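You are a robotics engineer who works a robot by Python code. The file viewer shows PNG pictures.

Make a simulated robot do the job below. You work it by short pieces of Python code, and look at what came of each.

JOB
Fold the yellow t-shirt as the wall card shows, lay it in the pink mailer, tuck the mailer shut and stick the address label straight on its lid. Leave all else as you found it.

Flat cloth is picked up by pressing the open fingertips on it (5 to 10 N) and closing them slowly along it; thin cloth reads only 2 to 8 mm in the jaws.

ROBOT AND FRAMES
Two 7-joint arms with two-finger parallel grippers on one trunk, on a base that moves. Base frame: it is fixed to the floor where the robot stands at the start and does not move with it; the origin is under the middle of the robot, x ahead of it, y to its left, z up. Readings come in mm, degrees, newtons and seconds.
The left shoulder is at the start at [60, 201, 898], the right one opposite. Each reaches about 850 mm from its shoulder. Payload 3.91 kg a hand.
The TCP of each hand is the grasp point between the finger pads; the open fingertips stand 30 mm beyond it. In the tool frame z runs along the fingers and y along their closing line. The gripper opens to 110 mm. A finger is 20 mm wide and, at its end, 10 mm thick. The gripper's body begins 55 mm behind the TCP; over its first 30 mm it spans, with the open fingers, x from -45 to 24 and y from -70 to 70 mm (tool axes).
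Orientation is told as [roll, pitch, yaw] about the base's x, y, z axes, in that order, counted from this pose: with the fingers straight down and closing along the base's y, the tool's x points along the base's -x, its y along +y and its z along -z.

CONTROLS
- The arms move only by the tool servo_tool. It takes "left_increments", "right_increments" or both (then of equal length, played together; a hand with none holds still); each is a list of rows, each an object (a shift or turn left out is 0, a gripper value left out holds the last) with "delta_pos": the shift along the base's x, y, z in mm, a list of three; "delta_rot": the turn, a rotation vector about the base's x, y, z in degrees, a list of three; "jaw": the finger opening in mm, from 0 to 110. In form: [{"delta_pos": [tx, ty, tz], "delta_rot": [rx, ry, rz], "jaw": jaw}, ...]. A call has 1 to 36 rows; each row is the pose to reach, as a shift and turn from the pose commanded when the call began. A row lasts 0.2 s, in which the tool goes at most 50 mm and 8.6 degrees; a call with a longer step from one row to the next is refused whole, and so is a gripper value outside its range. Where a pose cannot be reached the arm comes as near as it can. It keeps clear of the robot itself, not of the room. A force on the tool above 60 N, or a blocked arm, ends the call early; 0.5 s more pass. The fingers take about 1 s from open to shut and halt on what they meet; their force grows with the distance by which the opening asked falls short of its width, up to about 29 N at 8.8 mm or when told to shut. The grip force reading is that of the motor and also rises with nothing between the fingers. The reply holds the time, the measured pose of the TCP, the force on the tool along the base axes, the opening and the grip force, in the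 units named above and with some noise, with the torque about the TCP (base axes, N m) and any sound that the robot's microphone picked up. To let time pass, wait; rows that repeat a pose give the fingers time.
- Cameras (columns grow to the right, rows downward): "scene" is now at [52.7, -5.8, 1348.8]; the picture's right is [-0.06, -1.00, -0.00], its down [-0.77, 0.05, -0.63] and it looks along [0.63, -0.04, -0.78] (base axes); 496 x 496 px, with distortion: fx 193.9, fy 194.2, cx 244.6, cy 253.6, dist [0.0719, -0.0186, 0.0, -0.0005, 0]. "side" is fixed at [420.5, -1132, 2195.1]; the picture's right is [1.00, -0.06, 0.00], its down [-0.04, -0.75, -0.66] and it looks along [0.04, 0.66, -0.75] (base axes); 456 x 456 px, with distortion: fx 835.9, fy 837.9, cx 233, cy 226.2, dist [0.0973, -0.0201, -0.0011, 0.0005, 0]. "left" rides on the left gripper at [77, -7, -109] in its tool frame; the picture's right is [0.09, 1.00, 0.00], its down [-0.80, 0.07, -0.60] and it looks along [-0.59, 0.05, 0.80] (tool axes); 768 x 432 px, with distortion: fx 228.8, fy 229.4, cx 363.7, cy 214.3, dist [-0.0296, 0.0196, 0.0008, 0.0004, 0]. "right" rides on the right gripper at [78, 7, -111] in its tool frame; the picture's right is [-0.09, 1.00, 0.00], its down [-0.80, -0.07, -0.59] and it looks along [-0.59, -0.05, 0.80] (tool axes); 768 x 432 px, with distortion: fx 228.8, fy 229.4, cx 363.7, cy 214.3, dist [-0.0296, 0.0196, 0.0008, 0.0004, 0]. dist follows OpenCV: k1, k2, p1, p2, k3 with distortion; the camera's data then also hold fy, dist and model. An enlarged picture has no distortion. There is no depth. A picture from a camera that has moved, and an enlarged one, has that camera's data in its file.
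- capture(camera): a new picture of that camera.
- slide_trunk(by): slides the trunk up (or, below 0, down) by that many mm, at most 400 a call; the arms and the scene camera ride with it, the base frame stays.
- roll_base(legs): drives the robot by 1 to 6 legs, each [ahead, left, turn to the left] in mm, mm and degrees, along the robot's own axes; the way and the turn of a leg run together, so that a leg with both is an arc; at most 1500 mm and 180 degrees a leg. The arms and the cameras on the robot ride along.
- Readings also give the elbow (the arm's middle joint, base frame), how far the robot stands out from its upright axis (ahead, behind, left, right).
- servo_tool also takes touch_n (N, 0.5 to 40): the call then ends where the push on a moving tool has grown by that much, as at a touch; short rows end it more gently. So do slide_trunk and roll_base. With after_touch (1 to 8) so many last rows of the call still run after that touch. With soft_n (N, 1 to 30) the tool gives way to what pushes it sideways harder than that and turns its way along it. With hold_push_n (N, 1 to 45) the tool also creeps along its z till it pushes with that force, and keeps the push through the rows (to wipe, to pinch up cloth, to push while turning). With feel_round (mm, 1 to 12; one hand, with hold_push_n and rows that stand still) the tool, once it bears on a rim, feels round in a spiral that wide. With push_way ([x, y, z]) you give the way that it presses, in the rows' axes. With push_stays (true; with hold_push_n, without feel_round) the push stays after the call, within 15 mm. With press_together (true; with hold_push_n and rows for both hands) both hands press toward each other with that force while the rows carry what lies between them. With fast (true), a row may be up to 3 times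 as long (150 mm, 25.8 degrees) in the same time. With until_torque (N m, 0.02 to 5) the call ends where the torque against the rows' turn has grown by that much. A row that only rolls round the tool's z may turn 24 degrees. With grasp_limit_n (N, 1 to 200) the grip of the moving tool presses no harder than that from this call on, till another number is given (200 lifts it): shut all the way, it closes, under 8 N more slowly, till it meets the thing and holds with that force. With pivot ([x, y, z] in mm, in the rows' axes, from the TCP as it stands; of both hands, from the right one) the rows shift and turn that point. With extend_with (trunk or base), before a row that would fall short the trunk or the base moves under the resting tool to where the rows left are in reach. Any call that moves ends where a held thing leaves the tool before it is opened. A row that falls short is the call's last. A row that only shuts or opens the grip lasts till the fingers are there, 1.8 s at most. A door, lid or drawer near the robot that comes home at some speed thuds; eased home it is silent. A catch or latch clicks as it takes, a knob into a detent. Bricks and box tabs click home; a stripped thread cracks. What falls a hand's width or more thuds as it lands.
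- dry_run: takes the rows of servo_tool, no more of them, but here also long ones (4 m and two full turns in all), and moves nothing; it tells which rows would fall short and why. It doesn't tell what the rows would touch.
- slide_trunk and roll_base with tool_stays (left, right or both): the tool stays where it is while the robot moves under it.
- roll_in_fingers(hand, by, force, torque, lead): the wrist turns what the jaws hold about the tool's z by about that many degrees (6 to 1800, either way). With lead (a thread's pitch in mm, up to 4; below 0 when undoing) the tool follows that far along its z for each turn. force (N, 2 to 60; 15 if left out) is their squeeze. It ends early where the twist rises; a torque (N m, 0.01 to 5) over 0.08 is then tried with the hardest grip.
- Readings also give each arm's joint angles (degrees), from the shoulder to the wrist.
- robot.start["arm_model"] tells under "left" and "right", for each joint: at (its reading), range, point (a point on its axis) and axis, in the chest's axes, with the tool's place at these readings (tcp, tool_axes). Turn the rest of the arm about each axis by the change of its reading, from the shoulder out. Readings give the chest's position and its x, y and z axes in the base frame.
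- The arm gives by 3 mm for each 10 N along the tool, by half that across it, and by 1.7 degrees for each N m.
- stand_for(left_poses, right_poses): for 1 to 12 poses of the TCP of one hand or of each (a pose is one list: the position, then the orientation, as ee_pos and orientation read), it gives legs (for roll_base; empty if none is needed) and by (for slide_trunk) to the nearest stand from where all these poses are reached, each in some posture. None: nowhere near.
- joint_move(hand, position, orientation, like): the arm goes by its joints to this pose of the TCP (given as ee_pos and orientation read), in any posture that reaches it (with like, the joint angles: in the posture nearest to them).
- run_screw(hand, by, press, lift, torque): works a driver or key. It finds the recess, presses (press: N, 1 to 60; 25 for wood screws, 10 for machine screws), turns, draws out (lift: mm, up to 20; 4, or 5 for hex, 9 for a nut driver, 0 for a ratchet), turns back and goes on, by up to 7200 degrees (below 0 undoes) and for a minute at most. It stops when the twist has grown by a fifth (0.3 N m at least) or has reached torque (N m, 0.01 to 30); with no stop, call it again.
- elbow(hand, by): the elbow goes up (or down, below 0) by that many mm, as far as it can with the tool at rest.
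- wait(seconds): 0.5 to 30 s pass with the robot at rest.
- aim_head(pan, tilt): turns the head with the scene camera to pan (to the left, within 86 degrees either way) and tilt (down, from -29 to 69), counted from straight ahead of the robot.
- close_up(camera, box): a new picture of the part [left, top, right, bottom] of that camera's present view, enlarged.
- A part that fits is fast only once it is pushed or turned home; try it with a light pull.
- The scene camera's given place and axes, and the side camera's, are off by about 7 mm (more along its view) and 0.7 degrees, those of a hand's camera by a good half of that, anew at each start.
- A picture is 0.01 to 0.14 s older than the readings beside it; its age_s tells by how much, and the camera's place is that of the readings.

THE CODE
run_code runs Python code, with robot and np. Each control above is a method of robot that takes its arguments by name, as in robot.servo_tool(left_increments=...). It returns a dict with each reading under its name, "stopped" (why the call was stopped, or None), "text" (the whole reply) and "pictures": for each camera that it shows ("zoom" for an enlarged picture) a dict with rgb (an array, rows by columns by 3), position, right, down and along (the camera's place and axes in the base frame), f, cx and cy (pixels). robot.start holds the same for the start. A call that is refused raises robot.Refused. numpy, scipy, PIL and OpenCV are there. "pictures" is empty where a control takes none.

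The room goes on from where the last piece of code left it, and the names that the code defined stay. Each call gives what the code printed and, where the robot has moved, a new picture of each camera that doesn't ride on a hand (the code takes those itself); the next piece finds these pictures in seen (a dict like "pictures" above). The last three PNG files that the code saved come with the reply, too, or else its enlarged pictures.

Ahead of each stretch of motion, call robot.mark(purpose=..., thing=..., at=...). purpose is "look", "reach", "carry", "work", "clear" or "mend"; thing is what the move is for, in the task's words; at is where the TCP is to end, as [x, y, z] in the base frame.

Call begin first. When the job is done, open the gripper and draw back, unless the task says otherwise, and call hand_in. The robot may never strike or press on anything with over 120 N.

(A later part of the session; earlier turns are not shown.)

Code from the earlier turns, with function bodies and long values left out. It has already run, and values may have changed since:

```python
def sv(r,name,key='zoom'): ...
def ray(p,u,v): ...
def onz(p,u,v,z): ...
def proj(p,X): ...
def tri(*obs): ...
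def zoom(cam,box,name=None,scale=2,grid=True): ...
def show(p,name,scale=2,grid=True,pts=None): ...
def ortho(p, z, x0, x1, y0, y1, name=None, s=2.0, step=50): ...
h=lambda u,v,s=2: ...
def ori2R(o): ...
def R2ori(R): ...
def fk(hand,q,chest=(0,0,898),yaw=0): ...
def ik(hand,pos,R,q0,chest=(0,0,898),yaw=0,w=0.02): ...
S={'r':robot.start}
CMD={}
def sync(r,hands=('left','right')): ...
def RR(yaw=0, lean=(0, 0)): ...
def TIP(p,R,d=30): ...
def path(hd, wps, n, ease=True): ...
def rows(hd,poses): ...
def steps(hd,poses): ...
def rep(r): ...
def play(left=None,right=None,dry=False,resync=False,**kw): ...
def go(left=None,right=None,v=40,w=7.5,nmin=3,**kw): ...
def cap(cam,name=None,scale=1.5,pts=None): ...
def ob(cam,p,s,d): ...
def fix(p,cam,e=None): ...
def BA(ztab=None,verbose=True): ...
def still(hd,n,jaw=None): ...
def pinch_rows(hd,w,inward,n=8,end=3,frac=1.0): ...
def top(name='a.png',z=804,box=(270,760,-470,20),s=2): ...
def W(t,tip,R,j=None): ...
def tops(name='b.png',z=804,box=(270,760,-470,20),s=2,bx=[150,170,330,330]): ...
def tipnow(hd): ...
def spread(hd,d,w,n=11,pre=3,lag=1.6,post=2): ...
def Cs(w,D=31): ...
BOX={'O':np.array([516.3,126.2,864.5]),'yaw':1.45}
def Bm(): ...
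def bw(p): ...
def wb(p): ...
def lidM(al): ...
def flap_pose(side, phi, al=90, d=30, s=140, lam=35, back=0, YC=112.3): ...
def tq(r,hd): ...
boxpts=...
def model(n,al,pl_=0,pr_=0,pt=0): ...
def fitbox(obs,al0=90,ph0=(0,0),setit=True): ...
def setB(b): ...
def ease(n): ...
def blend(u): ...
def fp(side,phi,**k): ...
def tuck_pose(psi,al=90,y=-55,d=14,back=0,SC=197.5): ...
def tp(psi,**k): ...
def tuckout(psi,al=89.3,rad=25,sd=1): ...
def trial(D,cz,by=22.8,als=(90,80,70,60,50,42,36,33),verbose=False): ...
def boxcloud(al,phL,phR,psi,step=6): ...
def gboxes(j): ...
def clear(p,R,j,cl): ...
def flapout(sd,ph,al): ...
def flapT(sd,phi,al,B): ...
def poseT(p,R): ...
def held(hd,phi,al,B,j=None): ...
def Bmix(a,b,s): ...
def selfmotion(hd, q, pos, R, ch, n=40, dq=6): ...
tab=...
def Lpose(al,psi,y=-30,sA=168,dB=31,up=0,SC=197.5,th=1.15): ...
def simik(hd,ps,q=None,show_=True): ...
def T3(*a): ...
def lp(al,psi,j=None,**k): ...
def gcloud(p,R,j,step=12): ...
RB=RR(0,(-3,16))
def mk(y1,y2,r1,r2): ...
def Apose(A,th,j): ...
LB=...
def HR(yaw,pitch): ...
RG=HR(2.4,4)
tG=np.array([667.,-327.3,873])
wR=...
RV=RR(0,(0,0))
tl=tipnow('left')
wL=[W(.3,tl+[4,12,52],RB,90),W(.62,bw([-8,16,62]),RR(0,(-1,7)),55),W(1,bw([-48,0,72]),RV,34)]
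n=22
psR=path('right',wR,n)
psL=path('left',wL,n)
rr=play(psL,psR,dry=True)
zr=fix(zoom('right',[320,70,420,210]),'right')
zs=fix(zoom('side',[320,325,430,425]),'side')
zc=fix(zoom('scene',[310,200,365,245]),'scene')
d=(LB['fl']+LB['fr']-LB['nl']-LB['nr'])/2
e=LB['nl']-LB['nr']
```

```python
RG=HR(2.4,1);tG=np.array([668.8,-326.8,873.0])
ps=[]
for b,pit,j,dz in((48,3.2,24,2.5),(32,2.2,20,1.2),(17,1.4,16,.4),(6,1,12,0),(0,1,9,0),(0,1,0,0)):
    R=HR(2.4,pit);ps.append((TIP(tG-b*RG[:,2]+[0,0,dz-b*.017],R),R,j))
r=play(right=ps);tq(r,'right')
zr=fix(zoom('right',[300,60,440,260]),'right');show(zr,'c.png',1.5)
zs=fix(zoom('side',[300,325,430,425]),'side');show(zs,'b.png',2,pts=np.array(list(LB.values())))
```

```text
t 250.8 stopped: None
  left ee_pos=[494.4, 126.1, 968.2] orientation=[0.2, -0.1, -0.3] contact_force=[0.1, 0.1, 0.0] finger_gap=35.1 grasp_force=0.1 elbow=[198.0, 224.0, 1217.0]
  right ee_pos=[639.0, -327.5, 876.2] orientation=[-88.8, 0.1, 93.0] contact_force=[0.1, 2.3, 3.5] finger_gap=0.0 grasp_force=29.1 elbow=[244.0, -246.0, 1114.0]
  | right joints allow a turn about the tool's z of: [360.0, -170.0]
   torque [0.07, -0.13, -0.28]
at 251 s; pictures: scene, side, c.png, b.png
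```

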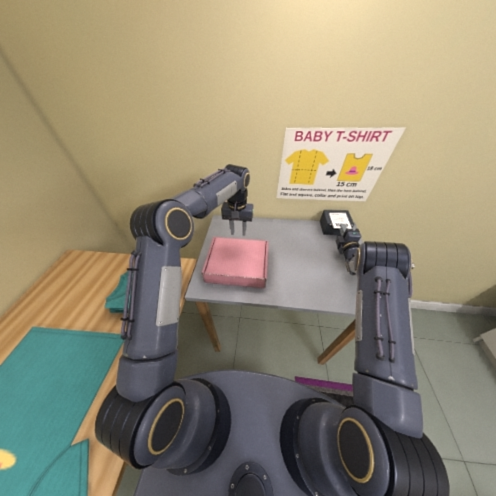

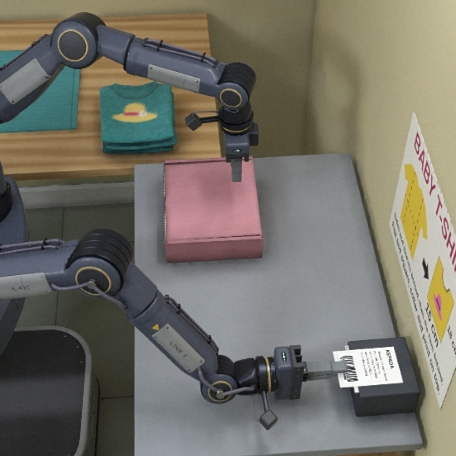

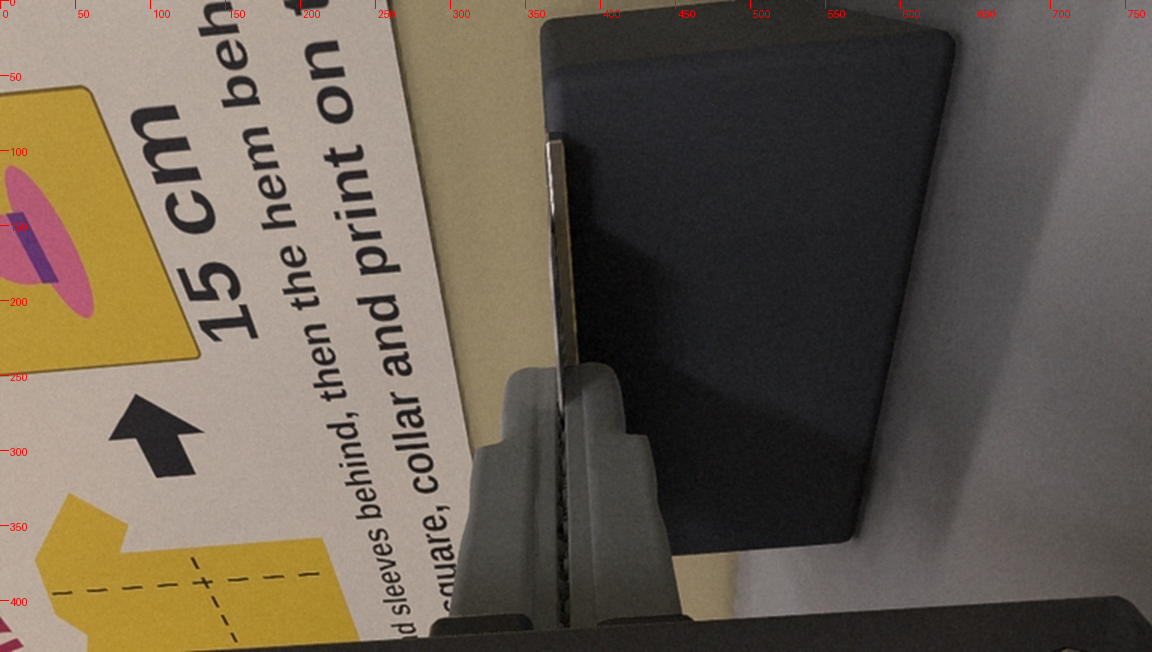

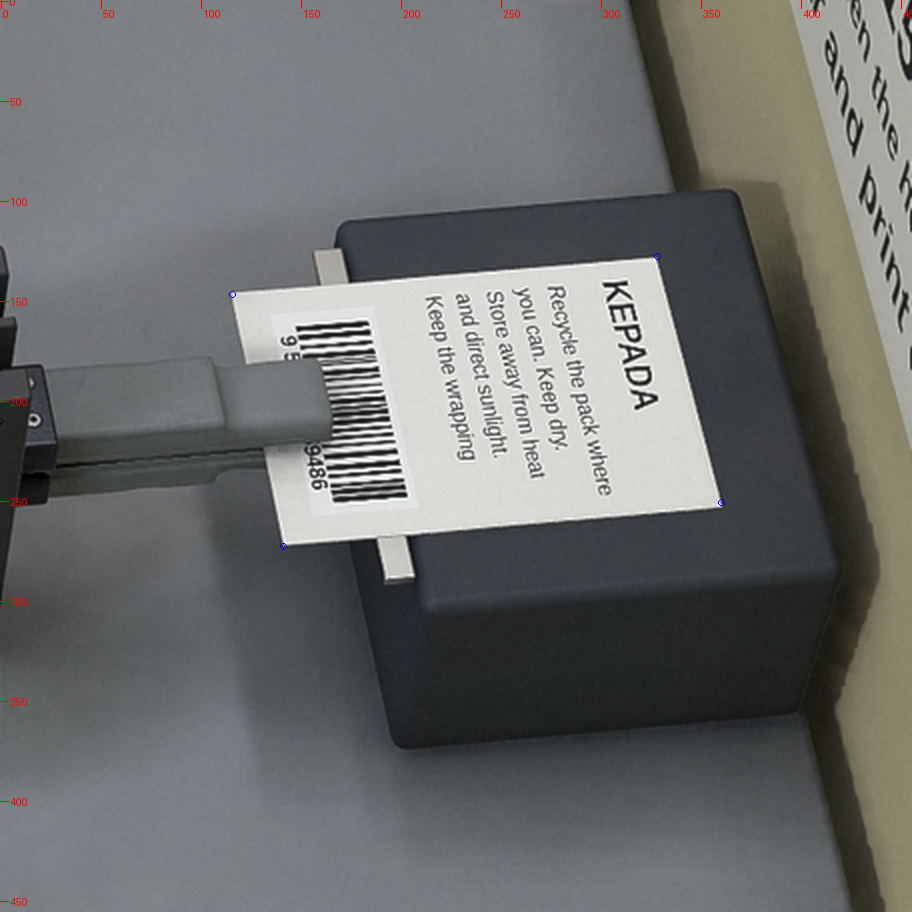

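```python
p0,Rq=CMD['right']
robot.mark(purpose='carry',thing='address label',at=[366.,126.,882.])
ps=[(p0-b*Rq[:,2]+[0,0,dz],Rq,None) for b,dz in((3,2.5),(9,5),(18,9),(30,15),(44,23))]
r=play(right=ps);tq(r,'right')
zr=fix(zoom('right',[280,20,440,260]),'right');show(zr,'c.png',1.5)
zs=fix(zoom('side',[290,315,430,425]),'side');show(zs,'b.png',2,pts=np.array(list(LB.values())))
```

```text
t 252.2 stopped: None
  left ee_pos=[494.4, 126.1, 968.2] orientation=[0.2, -0.1, -0.3] contact_force=[0.1, 0.2, 0.0] finger_gap=35.1 grasp_force=0.0 elbow=[197.0, 224.0, 1217.0]
  right ee_pos=[594.1, -329.2, 898.1] orientation=[-88.4, 0.2, 93.0] contact_force=[0.7, 2.9, 0.0] finger_gap=0.0 grasp_force=28.9 elbow=[228.0, -246.0, 1157.0]
  | right joints allow a turn about the tool's z of: [360.0, -170.0]
   torque [-0.01, 0.0, -0.37]
at 252 s; pictures: scene, side, c.png, b.png
```

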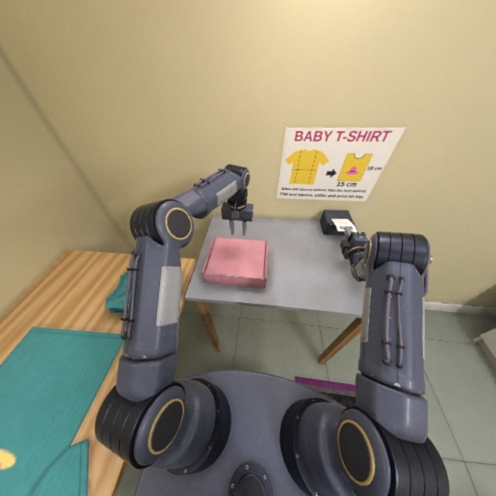

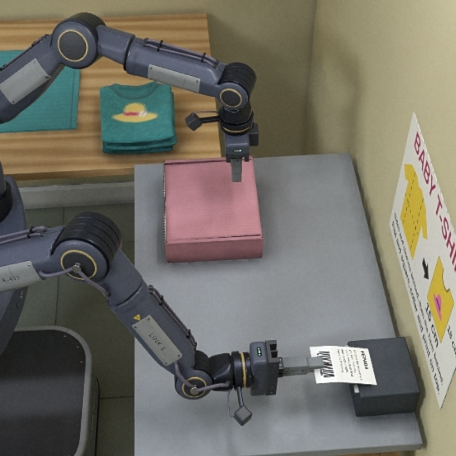

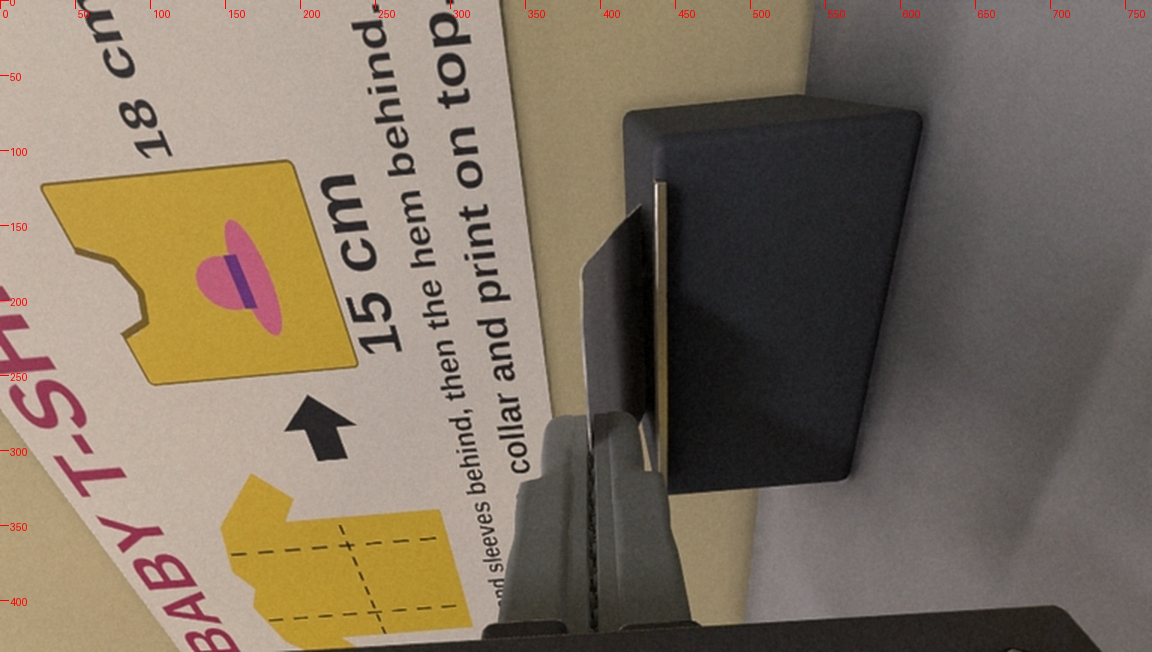

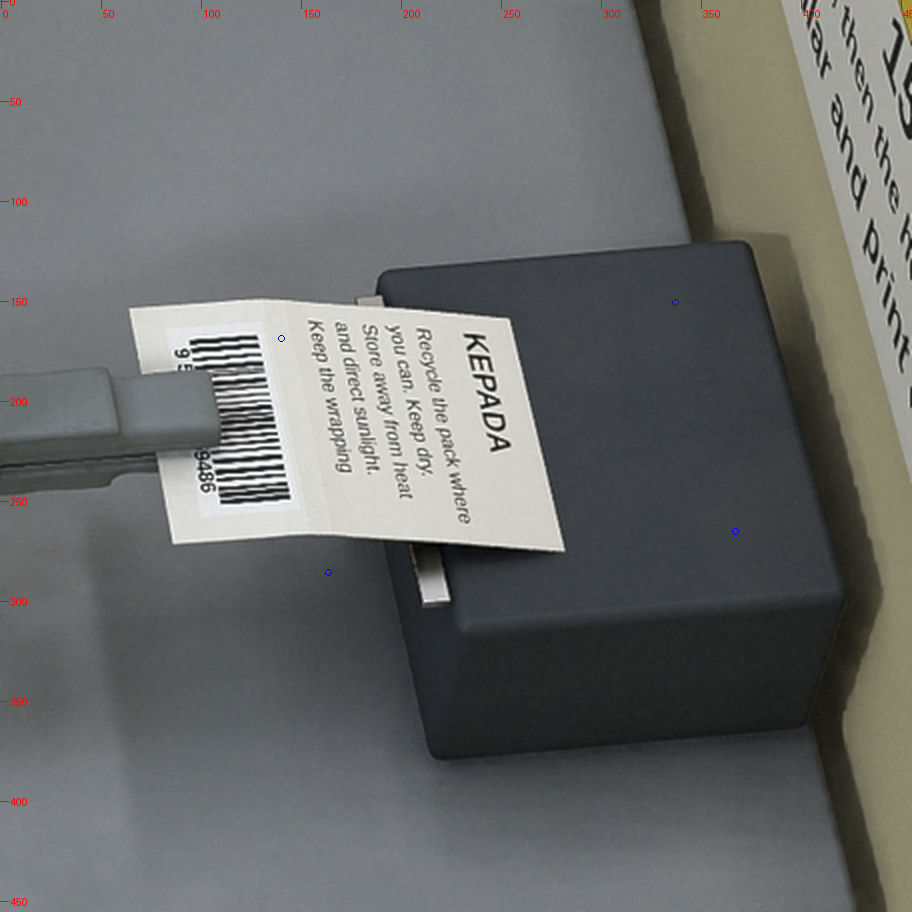

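```python
RH=HR(0.3,0)
wR=[W(.35,[560,-305,922],HR(2,0.5)),W(1,[430,-110,928],RH)]
r=go(right=wR,v=42);print(r['right_joint angles'],r['chest position'])
zr=fix(zoom('right',[280,20,480,260]),'right');show(zr,'c.png',1.5)
zs=fix(zoom('side',[150,145,290,310]),'side');show(zs,'b.png',2)
zc=fix(zoom('scene',[195,215,315,305]),'scene');show(zc,'a.png',1.8)
```

```text
t 255.5 stopped: None
  left ee_pos=[494.5, 126.6, 968.0] orientation=[0.1, -0.1, -0.3] contact_force=[-0.2, 0.2, 0.4] finger_gap=35.1 grasp_force=0.1 elbow=[198.0, 224.0, 1217.0]
  right ee_pos=[399.8, -110.2, 928.3] orientation=[-89.4, 0.6, 90.8] contact_force=[0.4, 2.7, 0.5] finger_gap=0.0 grasp_force=29.2 elbow=[167.0, -126.0, 1242.0]
  | right joints allow a turn about the tool's z of: [360.0, -130.0]
[-30.5, 56.6, -22.1, 126.4, 16.1, -84.9, -92.8] [-133.0, 5.9, 1017.9]
at 256 s; pictures: scene, side, c.png, b.png, a.png
```

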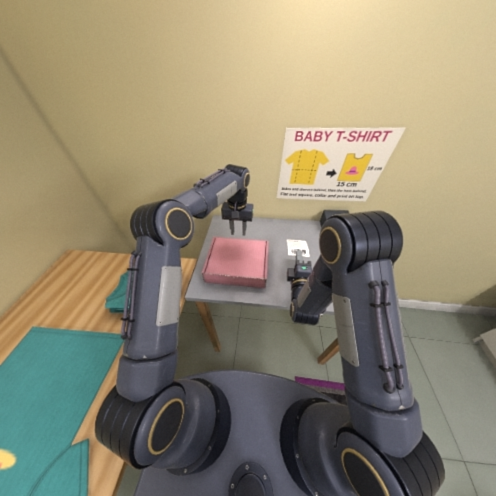

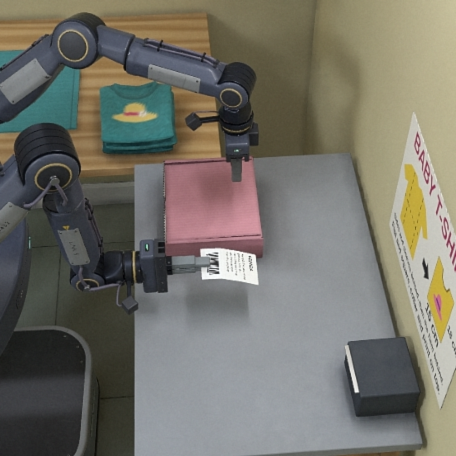

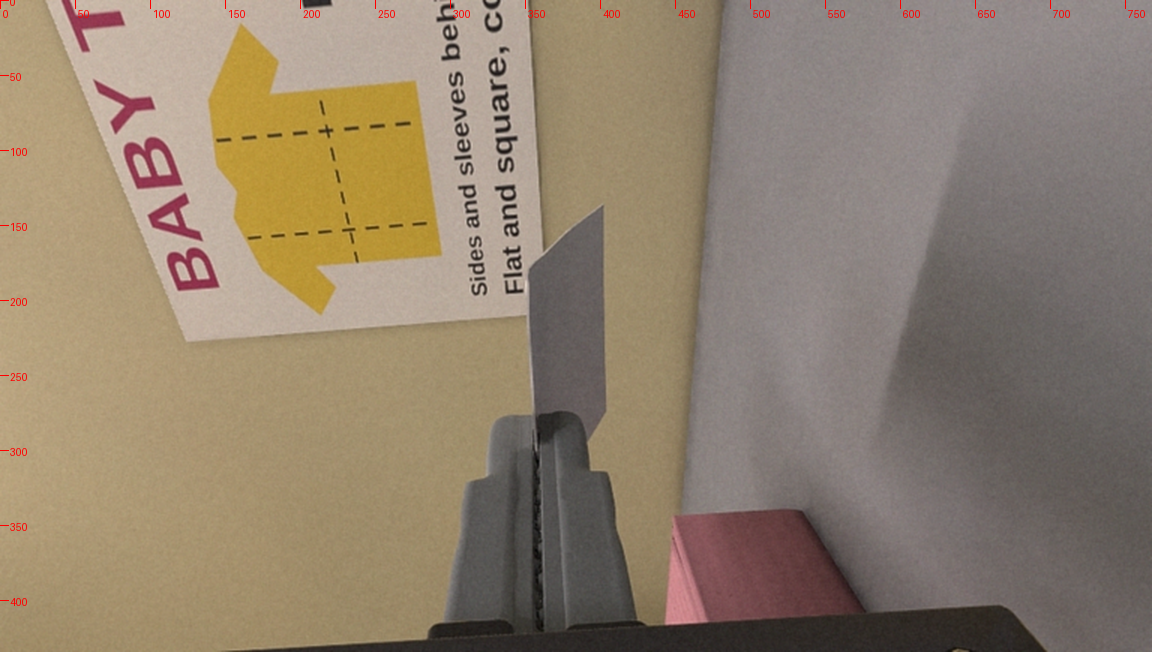

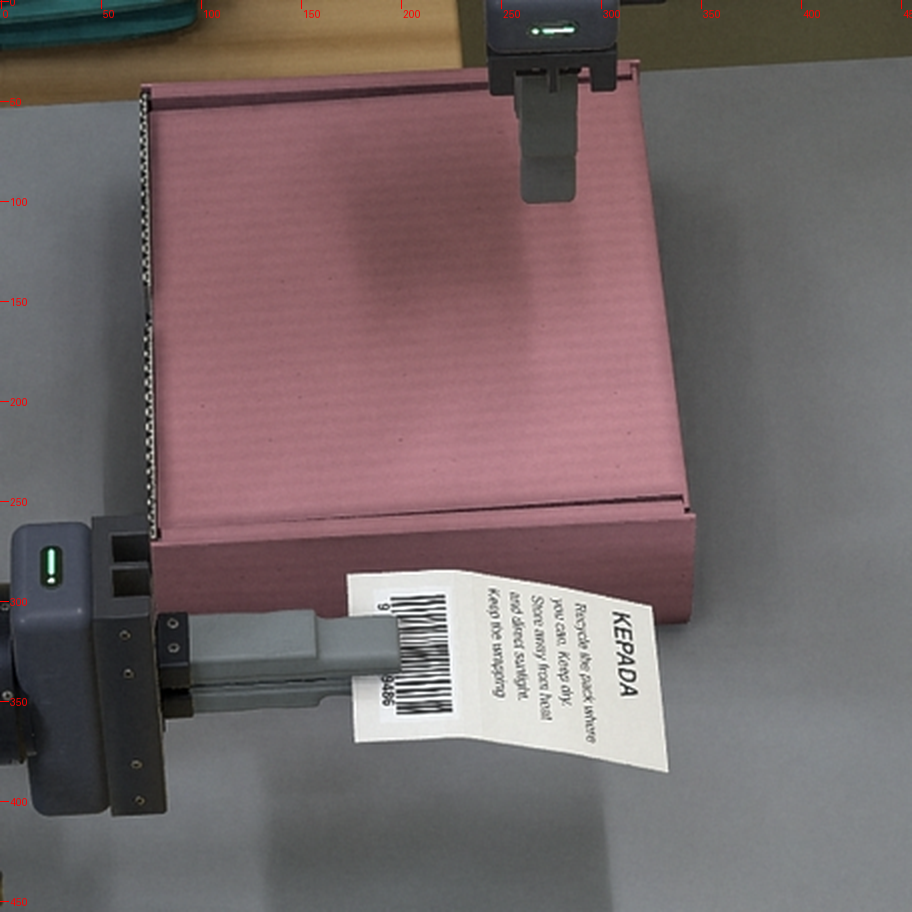

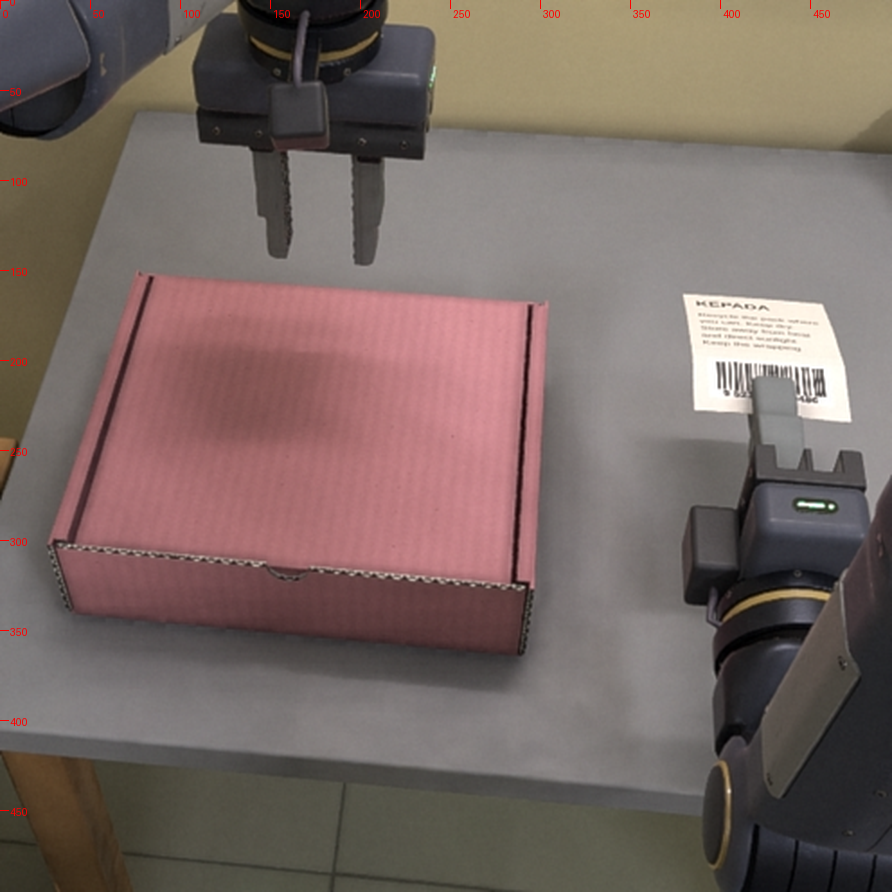

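```python
r=S['r'];pR=np.array(r['right_ee_pos']);RRm=ori2R(r['right_orientation'])
LH={}
for nm,a in {'nl':((zs,2,347,575),(zc,1.8,694,410)),'nr':((zs,2,355,742),(zc,1.8,850,422)),'fl':((zs,2,651,606),(zc,1.8,683,294),(zr,1.5,606,412)),'fr':((zs,2,668,772),(zc,1.8,823,304),(zr,1.5,604,205)),'h1l':((zs,2,461,570),(zc,1.8,692,356)),'h1r':((zs,2,470,737),(zc,1.8,843,367))}.items():
    P=T3(*a);LH[nm]=P;print(nm,np.round(P,1),np.round((P-pR)@RRm,1))
d=(LH['fl']+LH['fr']-LH['nl']-LH['nr'])/2;print('long',d,np.degrees(np.arctan2(d[1],d[0])))
for a,b in(('nl','nr'),('fl','fr')):
    e=LH[a]-LH[b];print(e,np.degrees(np.arctan2(-e[0],e[1])))
BC={}
for nm,a in {'FL':((zs,2,140,84),(zc,1.8,47,541)),'FR':((zs,2,151,546),(zc,1.8,535,587)),'BL':((zs,2,640,60),(zc,1.8,136,272)),'BR':((zs,2,696,514),(zc,1.8,549,302))}.items():
    BC[nm]=T3(*a);print(nm,np.round(BC[nm],1))
d=(BC['BL']+BC['BR']-BC['FL']-BC['FR'])/2;e=(BC['BL']+BC['FL']-BC['BR']-BC['FR'])/2;print(np.degrees(np.arctan2(d[1],d[0])),np.degrees(np.arctan2(-e[0],e[1])),sum(BC.values())/4)
```

```text
nl [411.8 -72.2 926.5] [-37.8   1.3  12.5]
nr [ 412.2 -147.9  927.2] [37.9  1.4 11.9]
fl [520.9 -72.  900.7] [-36.8  25.9 121.9]
fr [ 521.  -147.9  901.4] [ 39.1  26.  120.9]
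h1l [451.8 -71.7 924.5] [-37.8   2.9  52.6]
h1r [ 451.5 -147.7  925.8] [38.2  2.4 51.2]
long [109.    0.1 -25.8] 0.05258904398663034
[-0.4 75.7 -0.7] 0.3027489895564736
[-0.1 75.9 -0.7] 0.07548846687814513
FL [335.3 247.1 865.9]
FR [338.5  -2.2 865.4]
BL [541.  250.9 862.5]
BR [543.5   1.  864.4]
0.9764587930903057 0.654190206831213 [439.6 124.2 864.6]
at 256 s; pictures: none, as the robot has not moved
```

```python
BOX['yaw']=0.8;BOX['O']=np.array([439.6,124.4,864.5])+Bm()@np.array([100.4,0,0]);print(BOX)
YL=0.95;XE=-43.0   # far edge of the label in the box frame
def lay(hh,th,j=None,back=0,up=0,yaw=None):
    R=HR(YL if yaw is None else yaw,th-0.6);Rt=HR(YL,th)
    hinge=bw([XE-np.sqrt(74.8**2-min(hh,24.5)**2),0,-1.8+hh+up])
    return (hinge-(51.7+back)*Rt[:,2],R,j)
wR=[(.55,[388,40,922],HR(.7,0)),(1,*lay(37,0.6)[:2])]
ps=path('right',wR,9);ps2=[lay(hh,th) for hh,th in((30,.6),(24,1.5),(19,6),(14,12),(9,18),(4.5,23.5),(1.5,27),(0.4,28))]
o=simik('right',ps+ps2,show_=False)
cl={'lid':boxcloud(-.6,90,90,90)['lid']+[0,0,0.2],'rim':boxcloud(0,90,90,90)['rim'],**tab,'left':gcloud(*CMD['left'],35)}
for (p,R,j),(q,e,el,wr) in zip(ps+ps2,o): print(np.round(wb(p+30*R[:,2]),1),list(clear(p,R,0,cl).values()),np.round(q),round(e,1),np.round(el))
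rr=play(right=ps+ps2,dry=True)
```

```text
{'O': array([540. , 125.8, 864.5]), 'yaw': 0.8}
[-114.4 -209.4   63.3] ['89 rim', '99 rim', '41 rim', '109 table', '82 table'] [-33.  58. -19. 125.  21. -85. -94.] 0.0 [ 168. -110. 1238.]
[-115.9 -178.9   62.7] ['65 rim', '77 rim', '14 rim', '96 rim', '81 rim'] [-36.  60. -16. 123.  26. -85. -97.] 0.0 [ 164.  -93. 1236.]
[-118.  -145.2   61.4] ['47 rim', '63 rim', '3 rim', '71 rim', '81 table'] [ -39.   62.  -13.  120.   31.  -84. -100.] 0.0 [ 159.  -75. 1232.]
[-120.6 -111.2   59.5] ['44 rim', '60 rim', '4 rim', '57 rim', '80 table'] [ -41.   64.  -11.  116.   36.  -84. -103.] 0.0 [ 153.  -57. 1227.]
[-123.6  -79.8   57.1] ['41 rim', '57 rim', '7 rim', '56 rim', '78 table'] [ -44.   66.   -8.  112.   40.  -84. -105.] 0.0 [ 149.  -41. 1221.]
[-126.8  -52.3   52.8] ['37 rim', '53 rim', '10 rim', '56 rim', '75 table'] [ -46.   68.   -6.  109.   43.  -84. -108.] 0.0 [ 145.  -26. 1213.]
[-130.   -29.5   46.8] ['31 rim', '47 rim', '13 rim', '56 rim', '70 table'] [ -47.   71.   -5.  105.   45.  -84. -110.] 0.0 [ 142.  -13. 1204.]
[-133.   -12.2   40.8] ['25 rim', '41 rim', '16 rim', '56 rim', '66 table'] [ -48.   73.   -4.  103.   47.  -84. -111.] 0.0 [ 140.   -3. 1195.]
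[-135.4   -0.1   35.7] ['20 rim', '36 rim', '18 rim', '57 rim', '63 table'] [ -49.   74.   -3.  101.   48.  -84. -112.] 0.0 [ 139.    5. 1189.]
[-135.4   -0.1   28.7] ['13 rim', '29 rim', '18 rim', '56 rim', '57 table'] [ -49.   75.   -3.  100.   47.  -84. -111.] 0.0 [ 141.    7. 1183.]
[-135.5   -0.1   23.1] ['8 rim', '24 rim', '19 rim', '56 rim', '55 table'] [ -49.   76.   -3.  100.   48.  -84. -111.] 0.0 [ 142.    7. 1181.]
[-136.9   -0.1   19.8] ['8 lid', '21 lid', '22 rim', '59 rim', '65 table'] [ -48.   73.   -1.  101.   49.  -80. -113.] 0.0 [ 143.   -3. 1192.]
[-137.6   -0.1   17. ] ['8 lid', '18 lid', '25 rim', '62 rim', '80 table'] [ -47.   70.    1.  102.   52.  -74. -117.] 0.0 [ 143.  -18. 1207.]
[-137.8   -0.1   14.2] ['7 lid', '15 lid', '28 rim', '66 rim', '93 table'] [ -45.   67.    2.  102.   55.  -68. -122.] 0.0 [ 144.  -33. 1219.]
[-137.4   -0.1   11.6] ['4 lid', '13 lid', '30 rim', '68 rim', '105 table'] [ -44.   64.    4.  101.   59.  -63. -127.] 0.0 [ 146.  -47. 1228.]
[-137.    -0.1    9.8] ['3 lid', '11 lid', '31 rim', '70 rim', '111 rim'] [ -43.   63.    5.  101.   62.  -60. -130.] 0.0 [ 147.  -55. 1233.]
[-136.8   -0.     9.1] ['3 lid', '10 lid', '31 rim', '70 rim', '111 rim'] [ -42.   63.    5.  101.   63.  -59. -131.] 0.0 [ 147.  -58. 1234.]
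right max step 34.1 mm 6.0 deg
every row is in reach
at 256 s; pictures: scene, side
```

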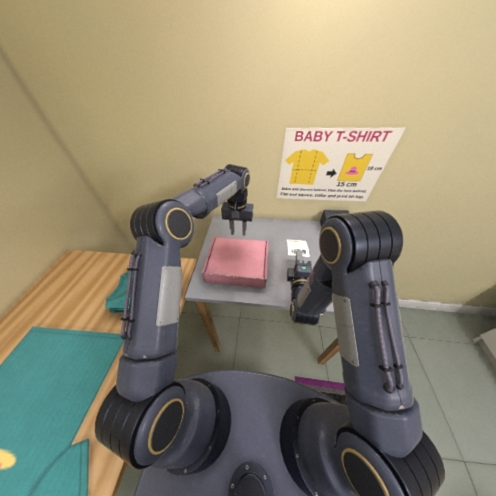

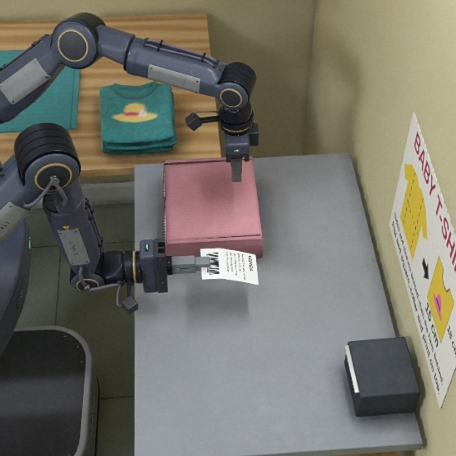

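```python
wR=[(.25,[378,-58,927],HR(.5,0)),(.65,[374,50,920],HR(.8,0)),(1,*lay(37,0.6)[:2])]
ps=path('right',wR,9)
print([list(clear(p,R,0,cl).values())[2] for p,R,j in ps])
robot.mark(purpose='carry',thing='address label',at=[float(x) for x in lay(0.4,28)[0]])
r=play(right=ps)
pl=fix(cap('left'),'left');show(pl,'c.png',1.5)
zs=fix(zoom('side',[150,150,280,270]),'side');show(zs,'b.png',2)
zc=fix(zoom('scene',[195,225,280,295]),'scene');show(zc,'a.png',1.8)
```

```text
['53 rim', '38 rim', '28 rim', '20 rim', '20 rim', '20 rim', '19 rim', '19 rim', '18 rim']
t 257.8 stopped: None
  left ee_pos=[494.5, 127.2, 967.9] orientation=[0.1, -0.1, -0.3] contact_force=[0.1, 0.1, 0.0] finger_gap=35.1 grasp_force=0.1 elbow=[198.0, 224.0, 1217.0]
  right ee_pos=[374.5, 124.3, 900.0] orientation=[-89.4, 0.7, 91.2] contact_force=[0.7, 2.6, 0.5] finger_gap=0.0 grasp_force=28.7 elbow=[133.0, 5.0, 1191.0]
  | right joints allow a turn about the tool's z of: [360.0, -80.0]
at 258 s; pictures: scene, side, c.png, b.png, a.png
```

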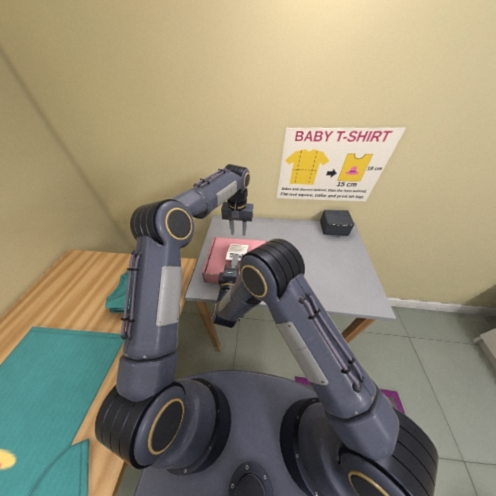

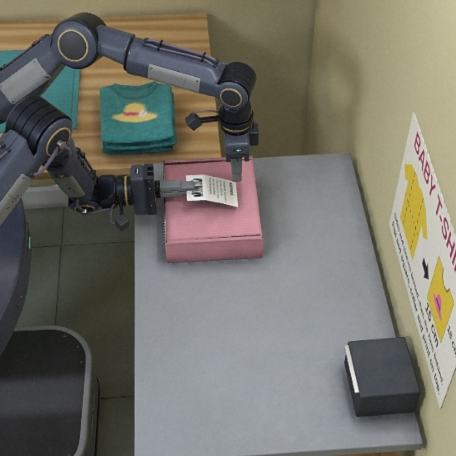

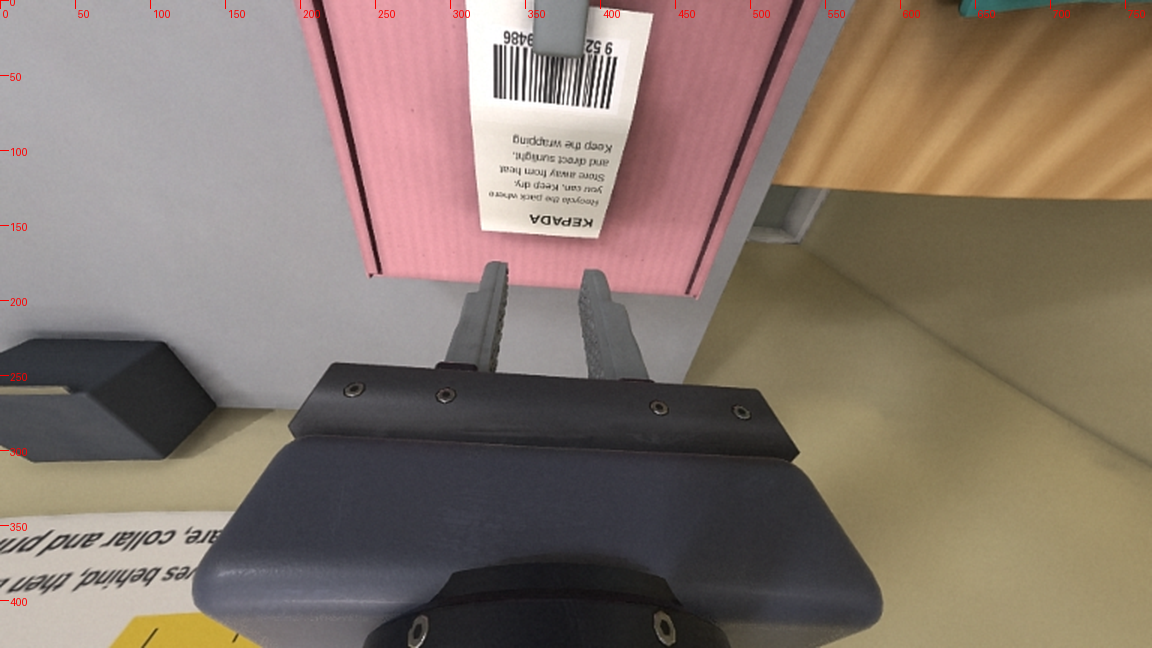

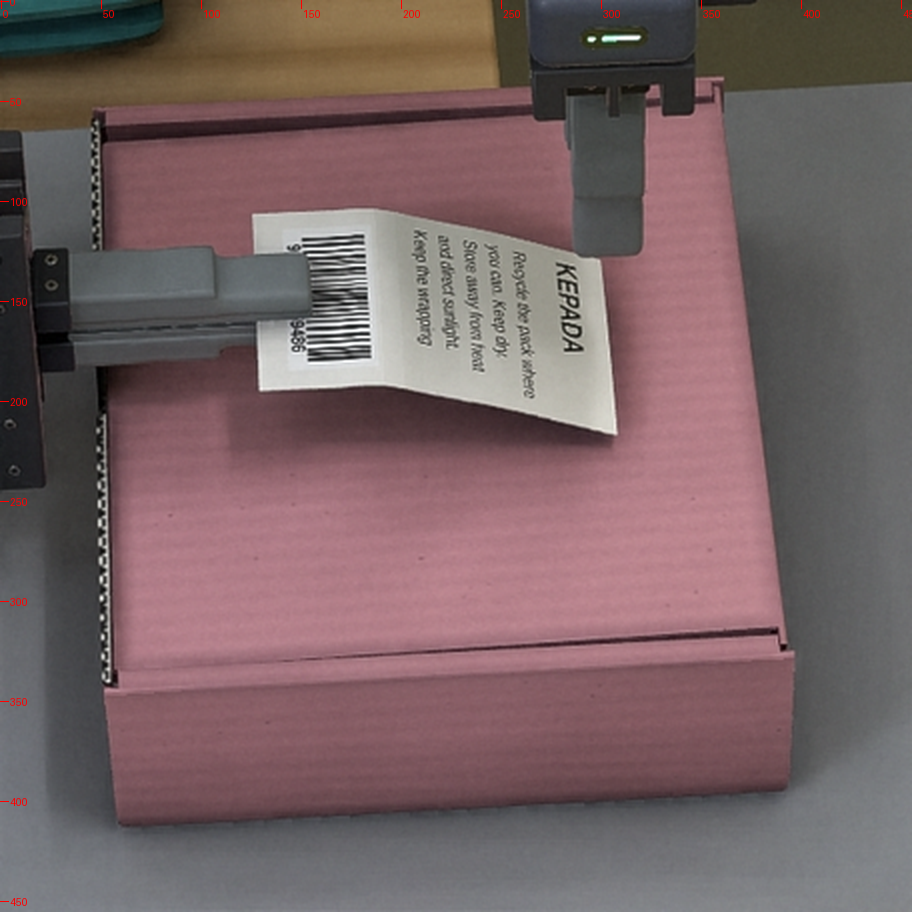

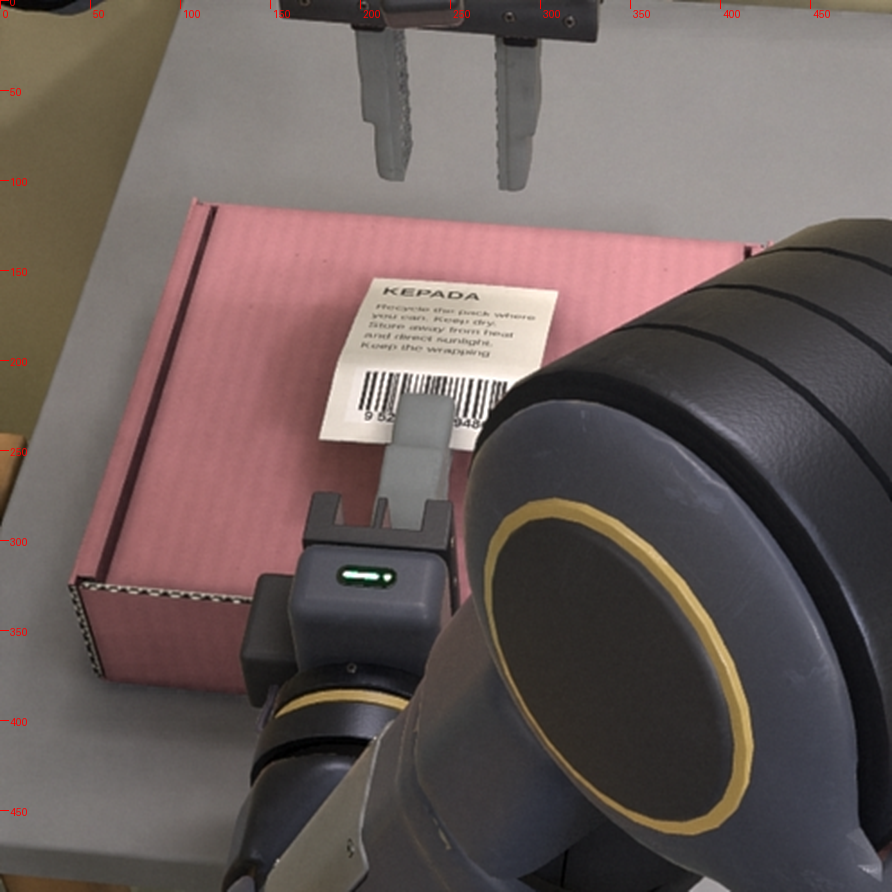

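```python
zl=fix(zoom('left',[220,60,490,212]),'left');show(zl,'c.png',1.6)
P={nm:T3(*a) for nm,a in {'fr':((pl,1.5,481,231),(zs,2,617,434),(zc,1.8,558,290)),'fl':((pl,1.5,598,238),(zc,1.8,373,278)),'nl':((pl,1.5,653,13),(zs,2,252,214),(zc,1.8,319,440))}.items()}
for k,v in P.items():print(k,np.round(wb(v),1))
```

```text
fr [-43.7 -38.7   7.8]
fl [-42.4  38.    4.8]
nl [-152.5   38.6   32.8]
at 258 s; pictures: c.png
```

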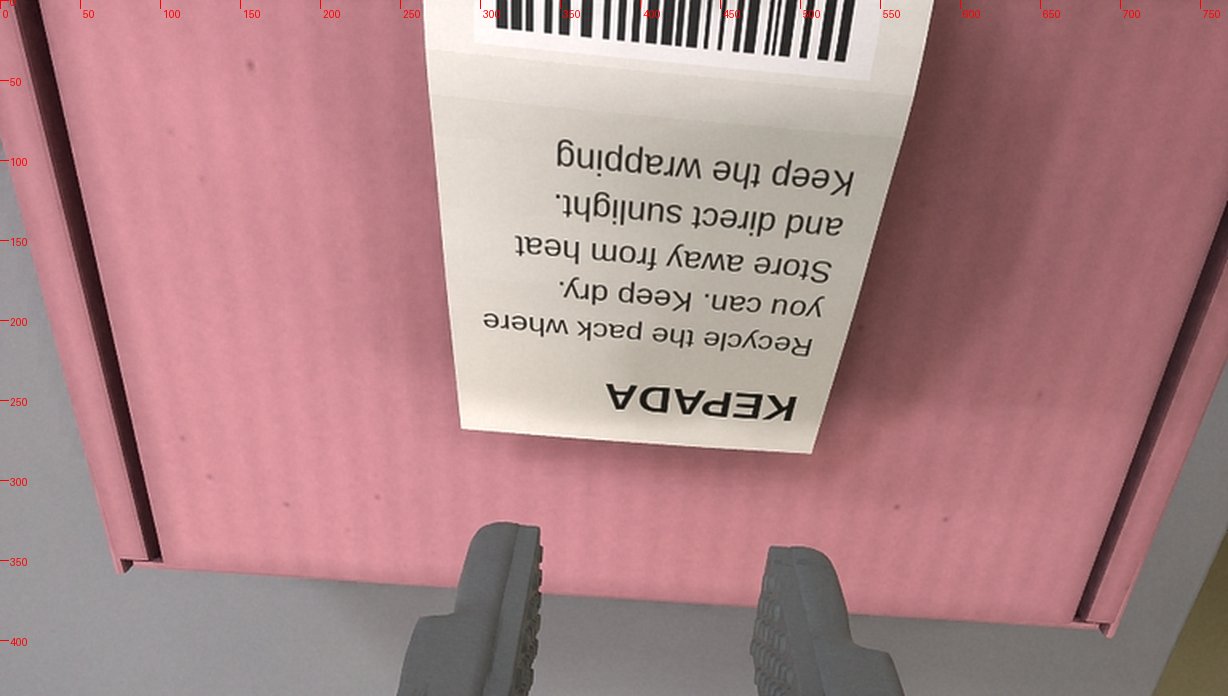

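```python
def dirz(p,s,a,b,z):
    A=onz(p,*h(*a,s),z);B=onz(p,*h(*b,s),z);d=B-A;return np.round(wb(A),1),np.round(wb(B),1),round(float(np.degrees(np.arctan2(d[1],d[0]))),2)
print('label far',dirz(zl,1.6,(461,428),(812,453),871.5))
print('hinge',dirz(zl,1.6,(170,568),(1065,626),864))
print('right wall inner',dirz(zl,1.6,(14,0),(148,559),864.5))
print('left wall inner',dirz(zl,1.6,(1227,252),(1089,622),864.5))
```

```text
label far (array([-43.1, -38.5,   7. ]), array([-43.1,  37.7,   7. ]), 90.8)
hinge (array([   0.7, -111.2,   -0.5]), array([  1.1, 111.1,  -0.5]), 90.71)
right wall inner (array([-113., -115.,    0.]), array([  -1.7, -115.7,    0. ]), 0.48)
left wall inner (array([-88.8, 115.3,   0. ]), array([ -0.9, 116.5,   0. ]), 1.55)
at 258 s; pictures: none, as the robot has not moved
```

```python
ps2=[lay(hh,th,up=u) for hh,th,u in((30,.6,2),(24.5,1.5,2.4),(20,6,2.3),(15,12,2.2),(10,18,2.1),(5,23.5,2),(1.6,27,1.8),(0.3,28,1.6))]
RV=RR(0.8,(0,0))
psL=path('left',[W(1,bw([-64,0,22]),RV,34)],len(ps2))
print([list(clear(p,R,34,{'r':gcloud(p2,R2_,0,8)}).values()) for (p,R,j),(p2,R2_,j2) in zip(psL,ps2)][-1])
pe=TIP(bw([-64,0,-3]),RV);print(clear(pe,RV,34,{'r':gcloud(*ps2[-1][:2],0,8)}))
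rr=play(psL+[(pe,RV,34)],ps2+[ps2[-1]],dry=True)
if 'every row' in rr['text']:
    r=play(psL,ps2);tq(r,'right')
    zr=fix(zoom('right',[280,20,480,260]),'right');show(zr,'c.png',1.5)
    zs=fix(zoom('side',[150,150,280,270]),'side');show(zs,'b.png',2)
    pl=fix(cap('left'),'left');show(pl,'a.png',1.5)
```

```text
['59 r', '59 r', '96 r', '48 r', '114 r']
{'f+': '59 r', 'f-': '59 r', 'body': '77 r', 'cam': '29 r', 'wrist': '97 r'}
left max step 25.0 mm 0.1 deg
right max step 5.0 mm 6.0 deg
every row is in reach
t 259.8 stopped: None
  left ee_pos=[475.2, 127.3, 917.8] orientation=[0.1, -0.1, 0.2] contact_force=[-0.2, 0.0, 0.2] finger_gap=35.1 grasp_force=0.1 elbow=[195.0, 232.0, 1220.0]
  right ee_pos=[376.1, 124.6, 888.7] orientation=[-62.0, 0.3, 91.4] contact_force=[0.4, 1.7, -0.8] finger_gap=0.0 grasp_force=29.0 elbow=[139.0, -56.0, 1238.0]
  | left joints allow a turn about the tool's z of: [210.0, -180.0]
  | right joints allow a turn about the tool's z of: [360.0, -140.0]
   torque [-0.07, 0.1, -0.21]
at 260 s; pictures: scene, side, c.png, b.png, a.png
```

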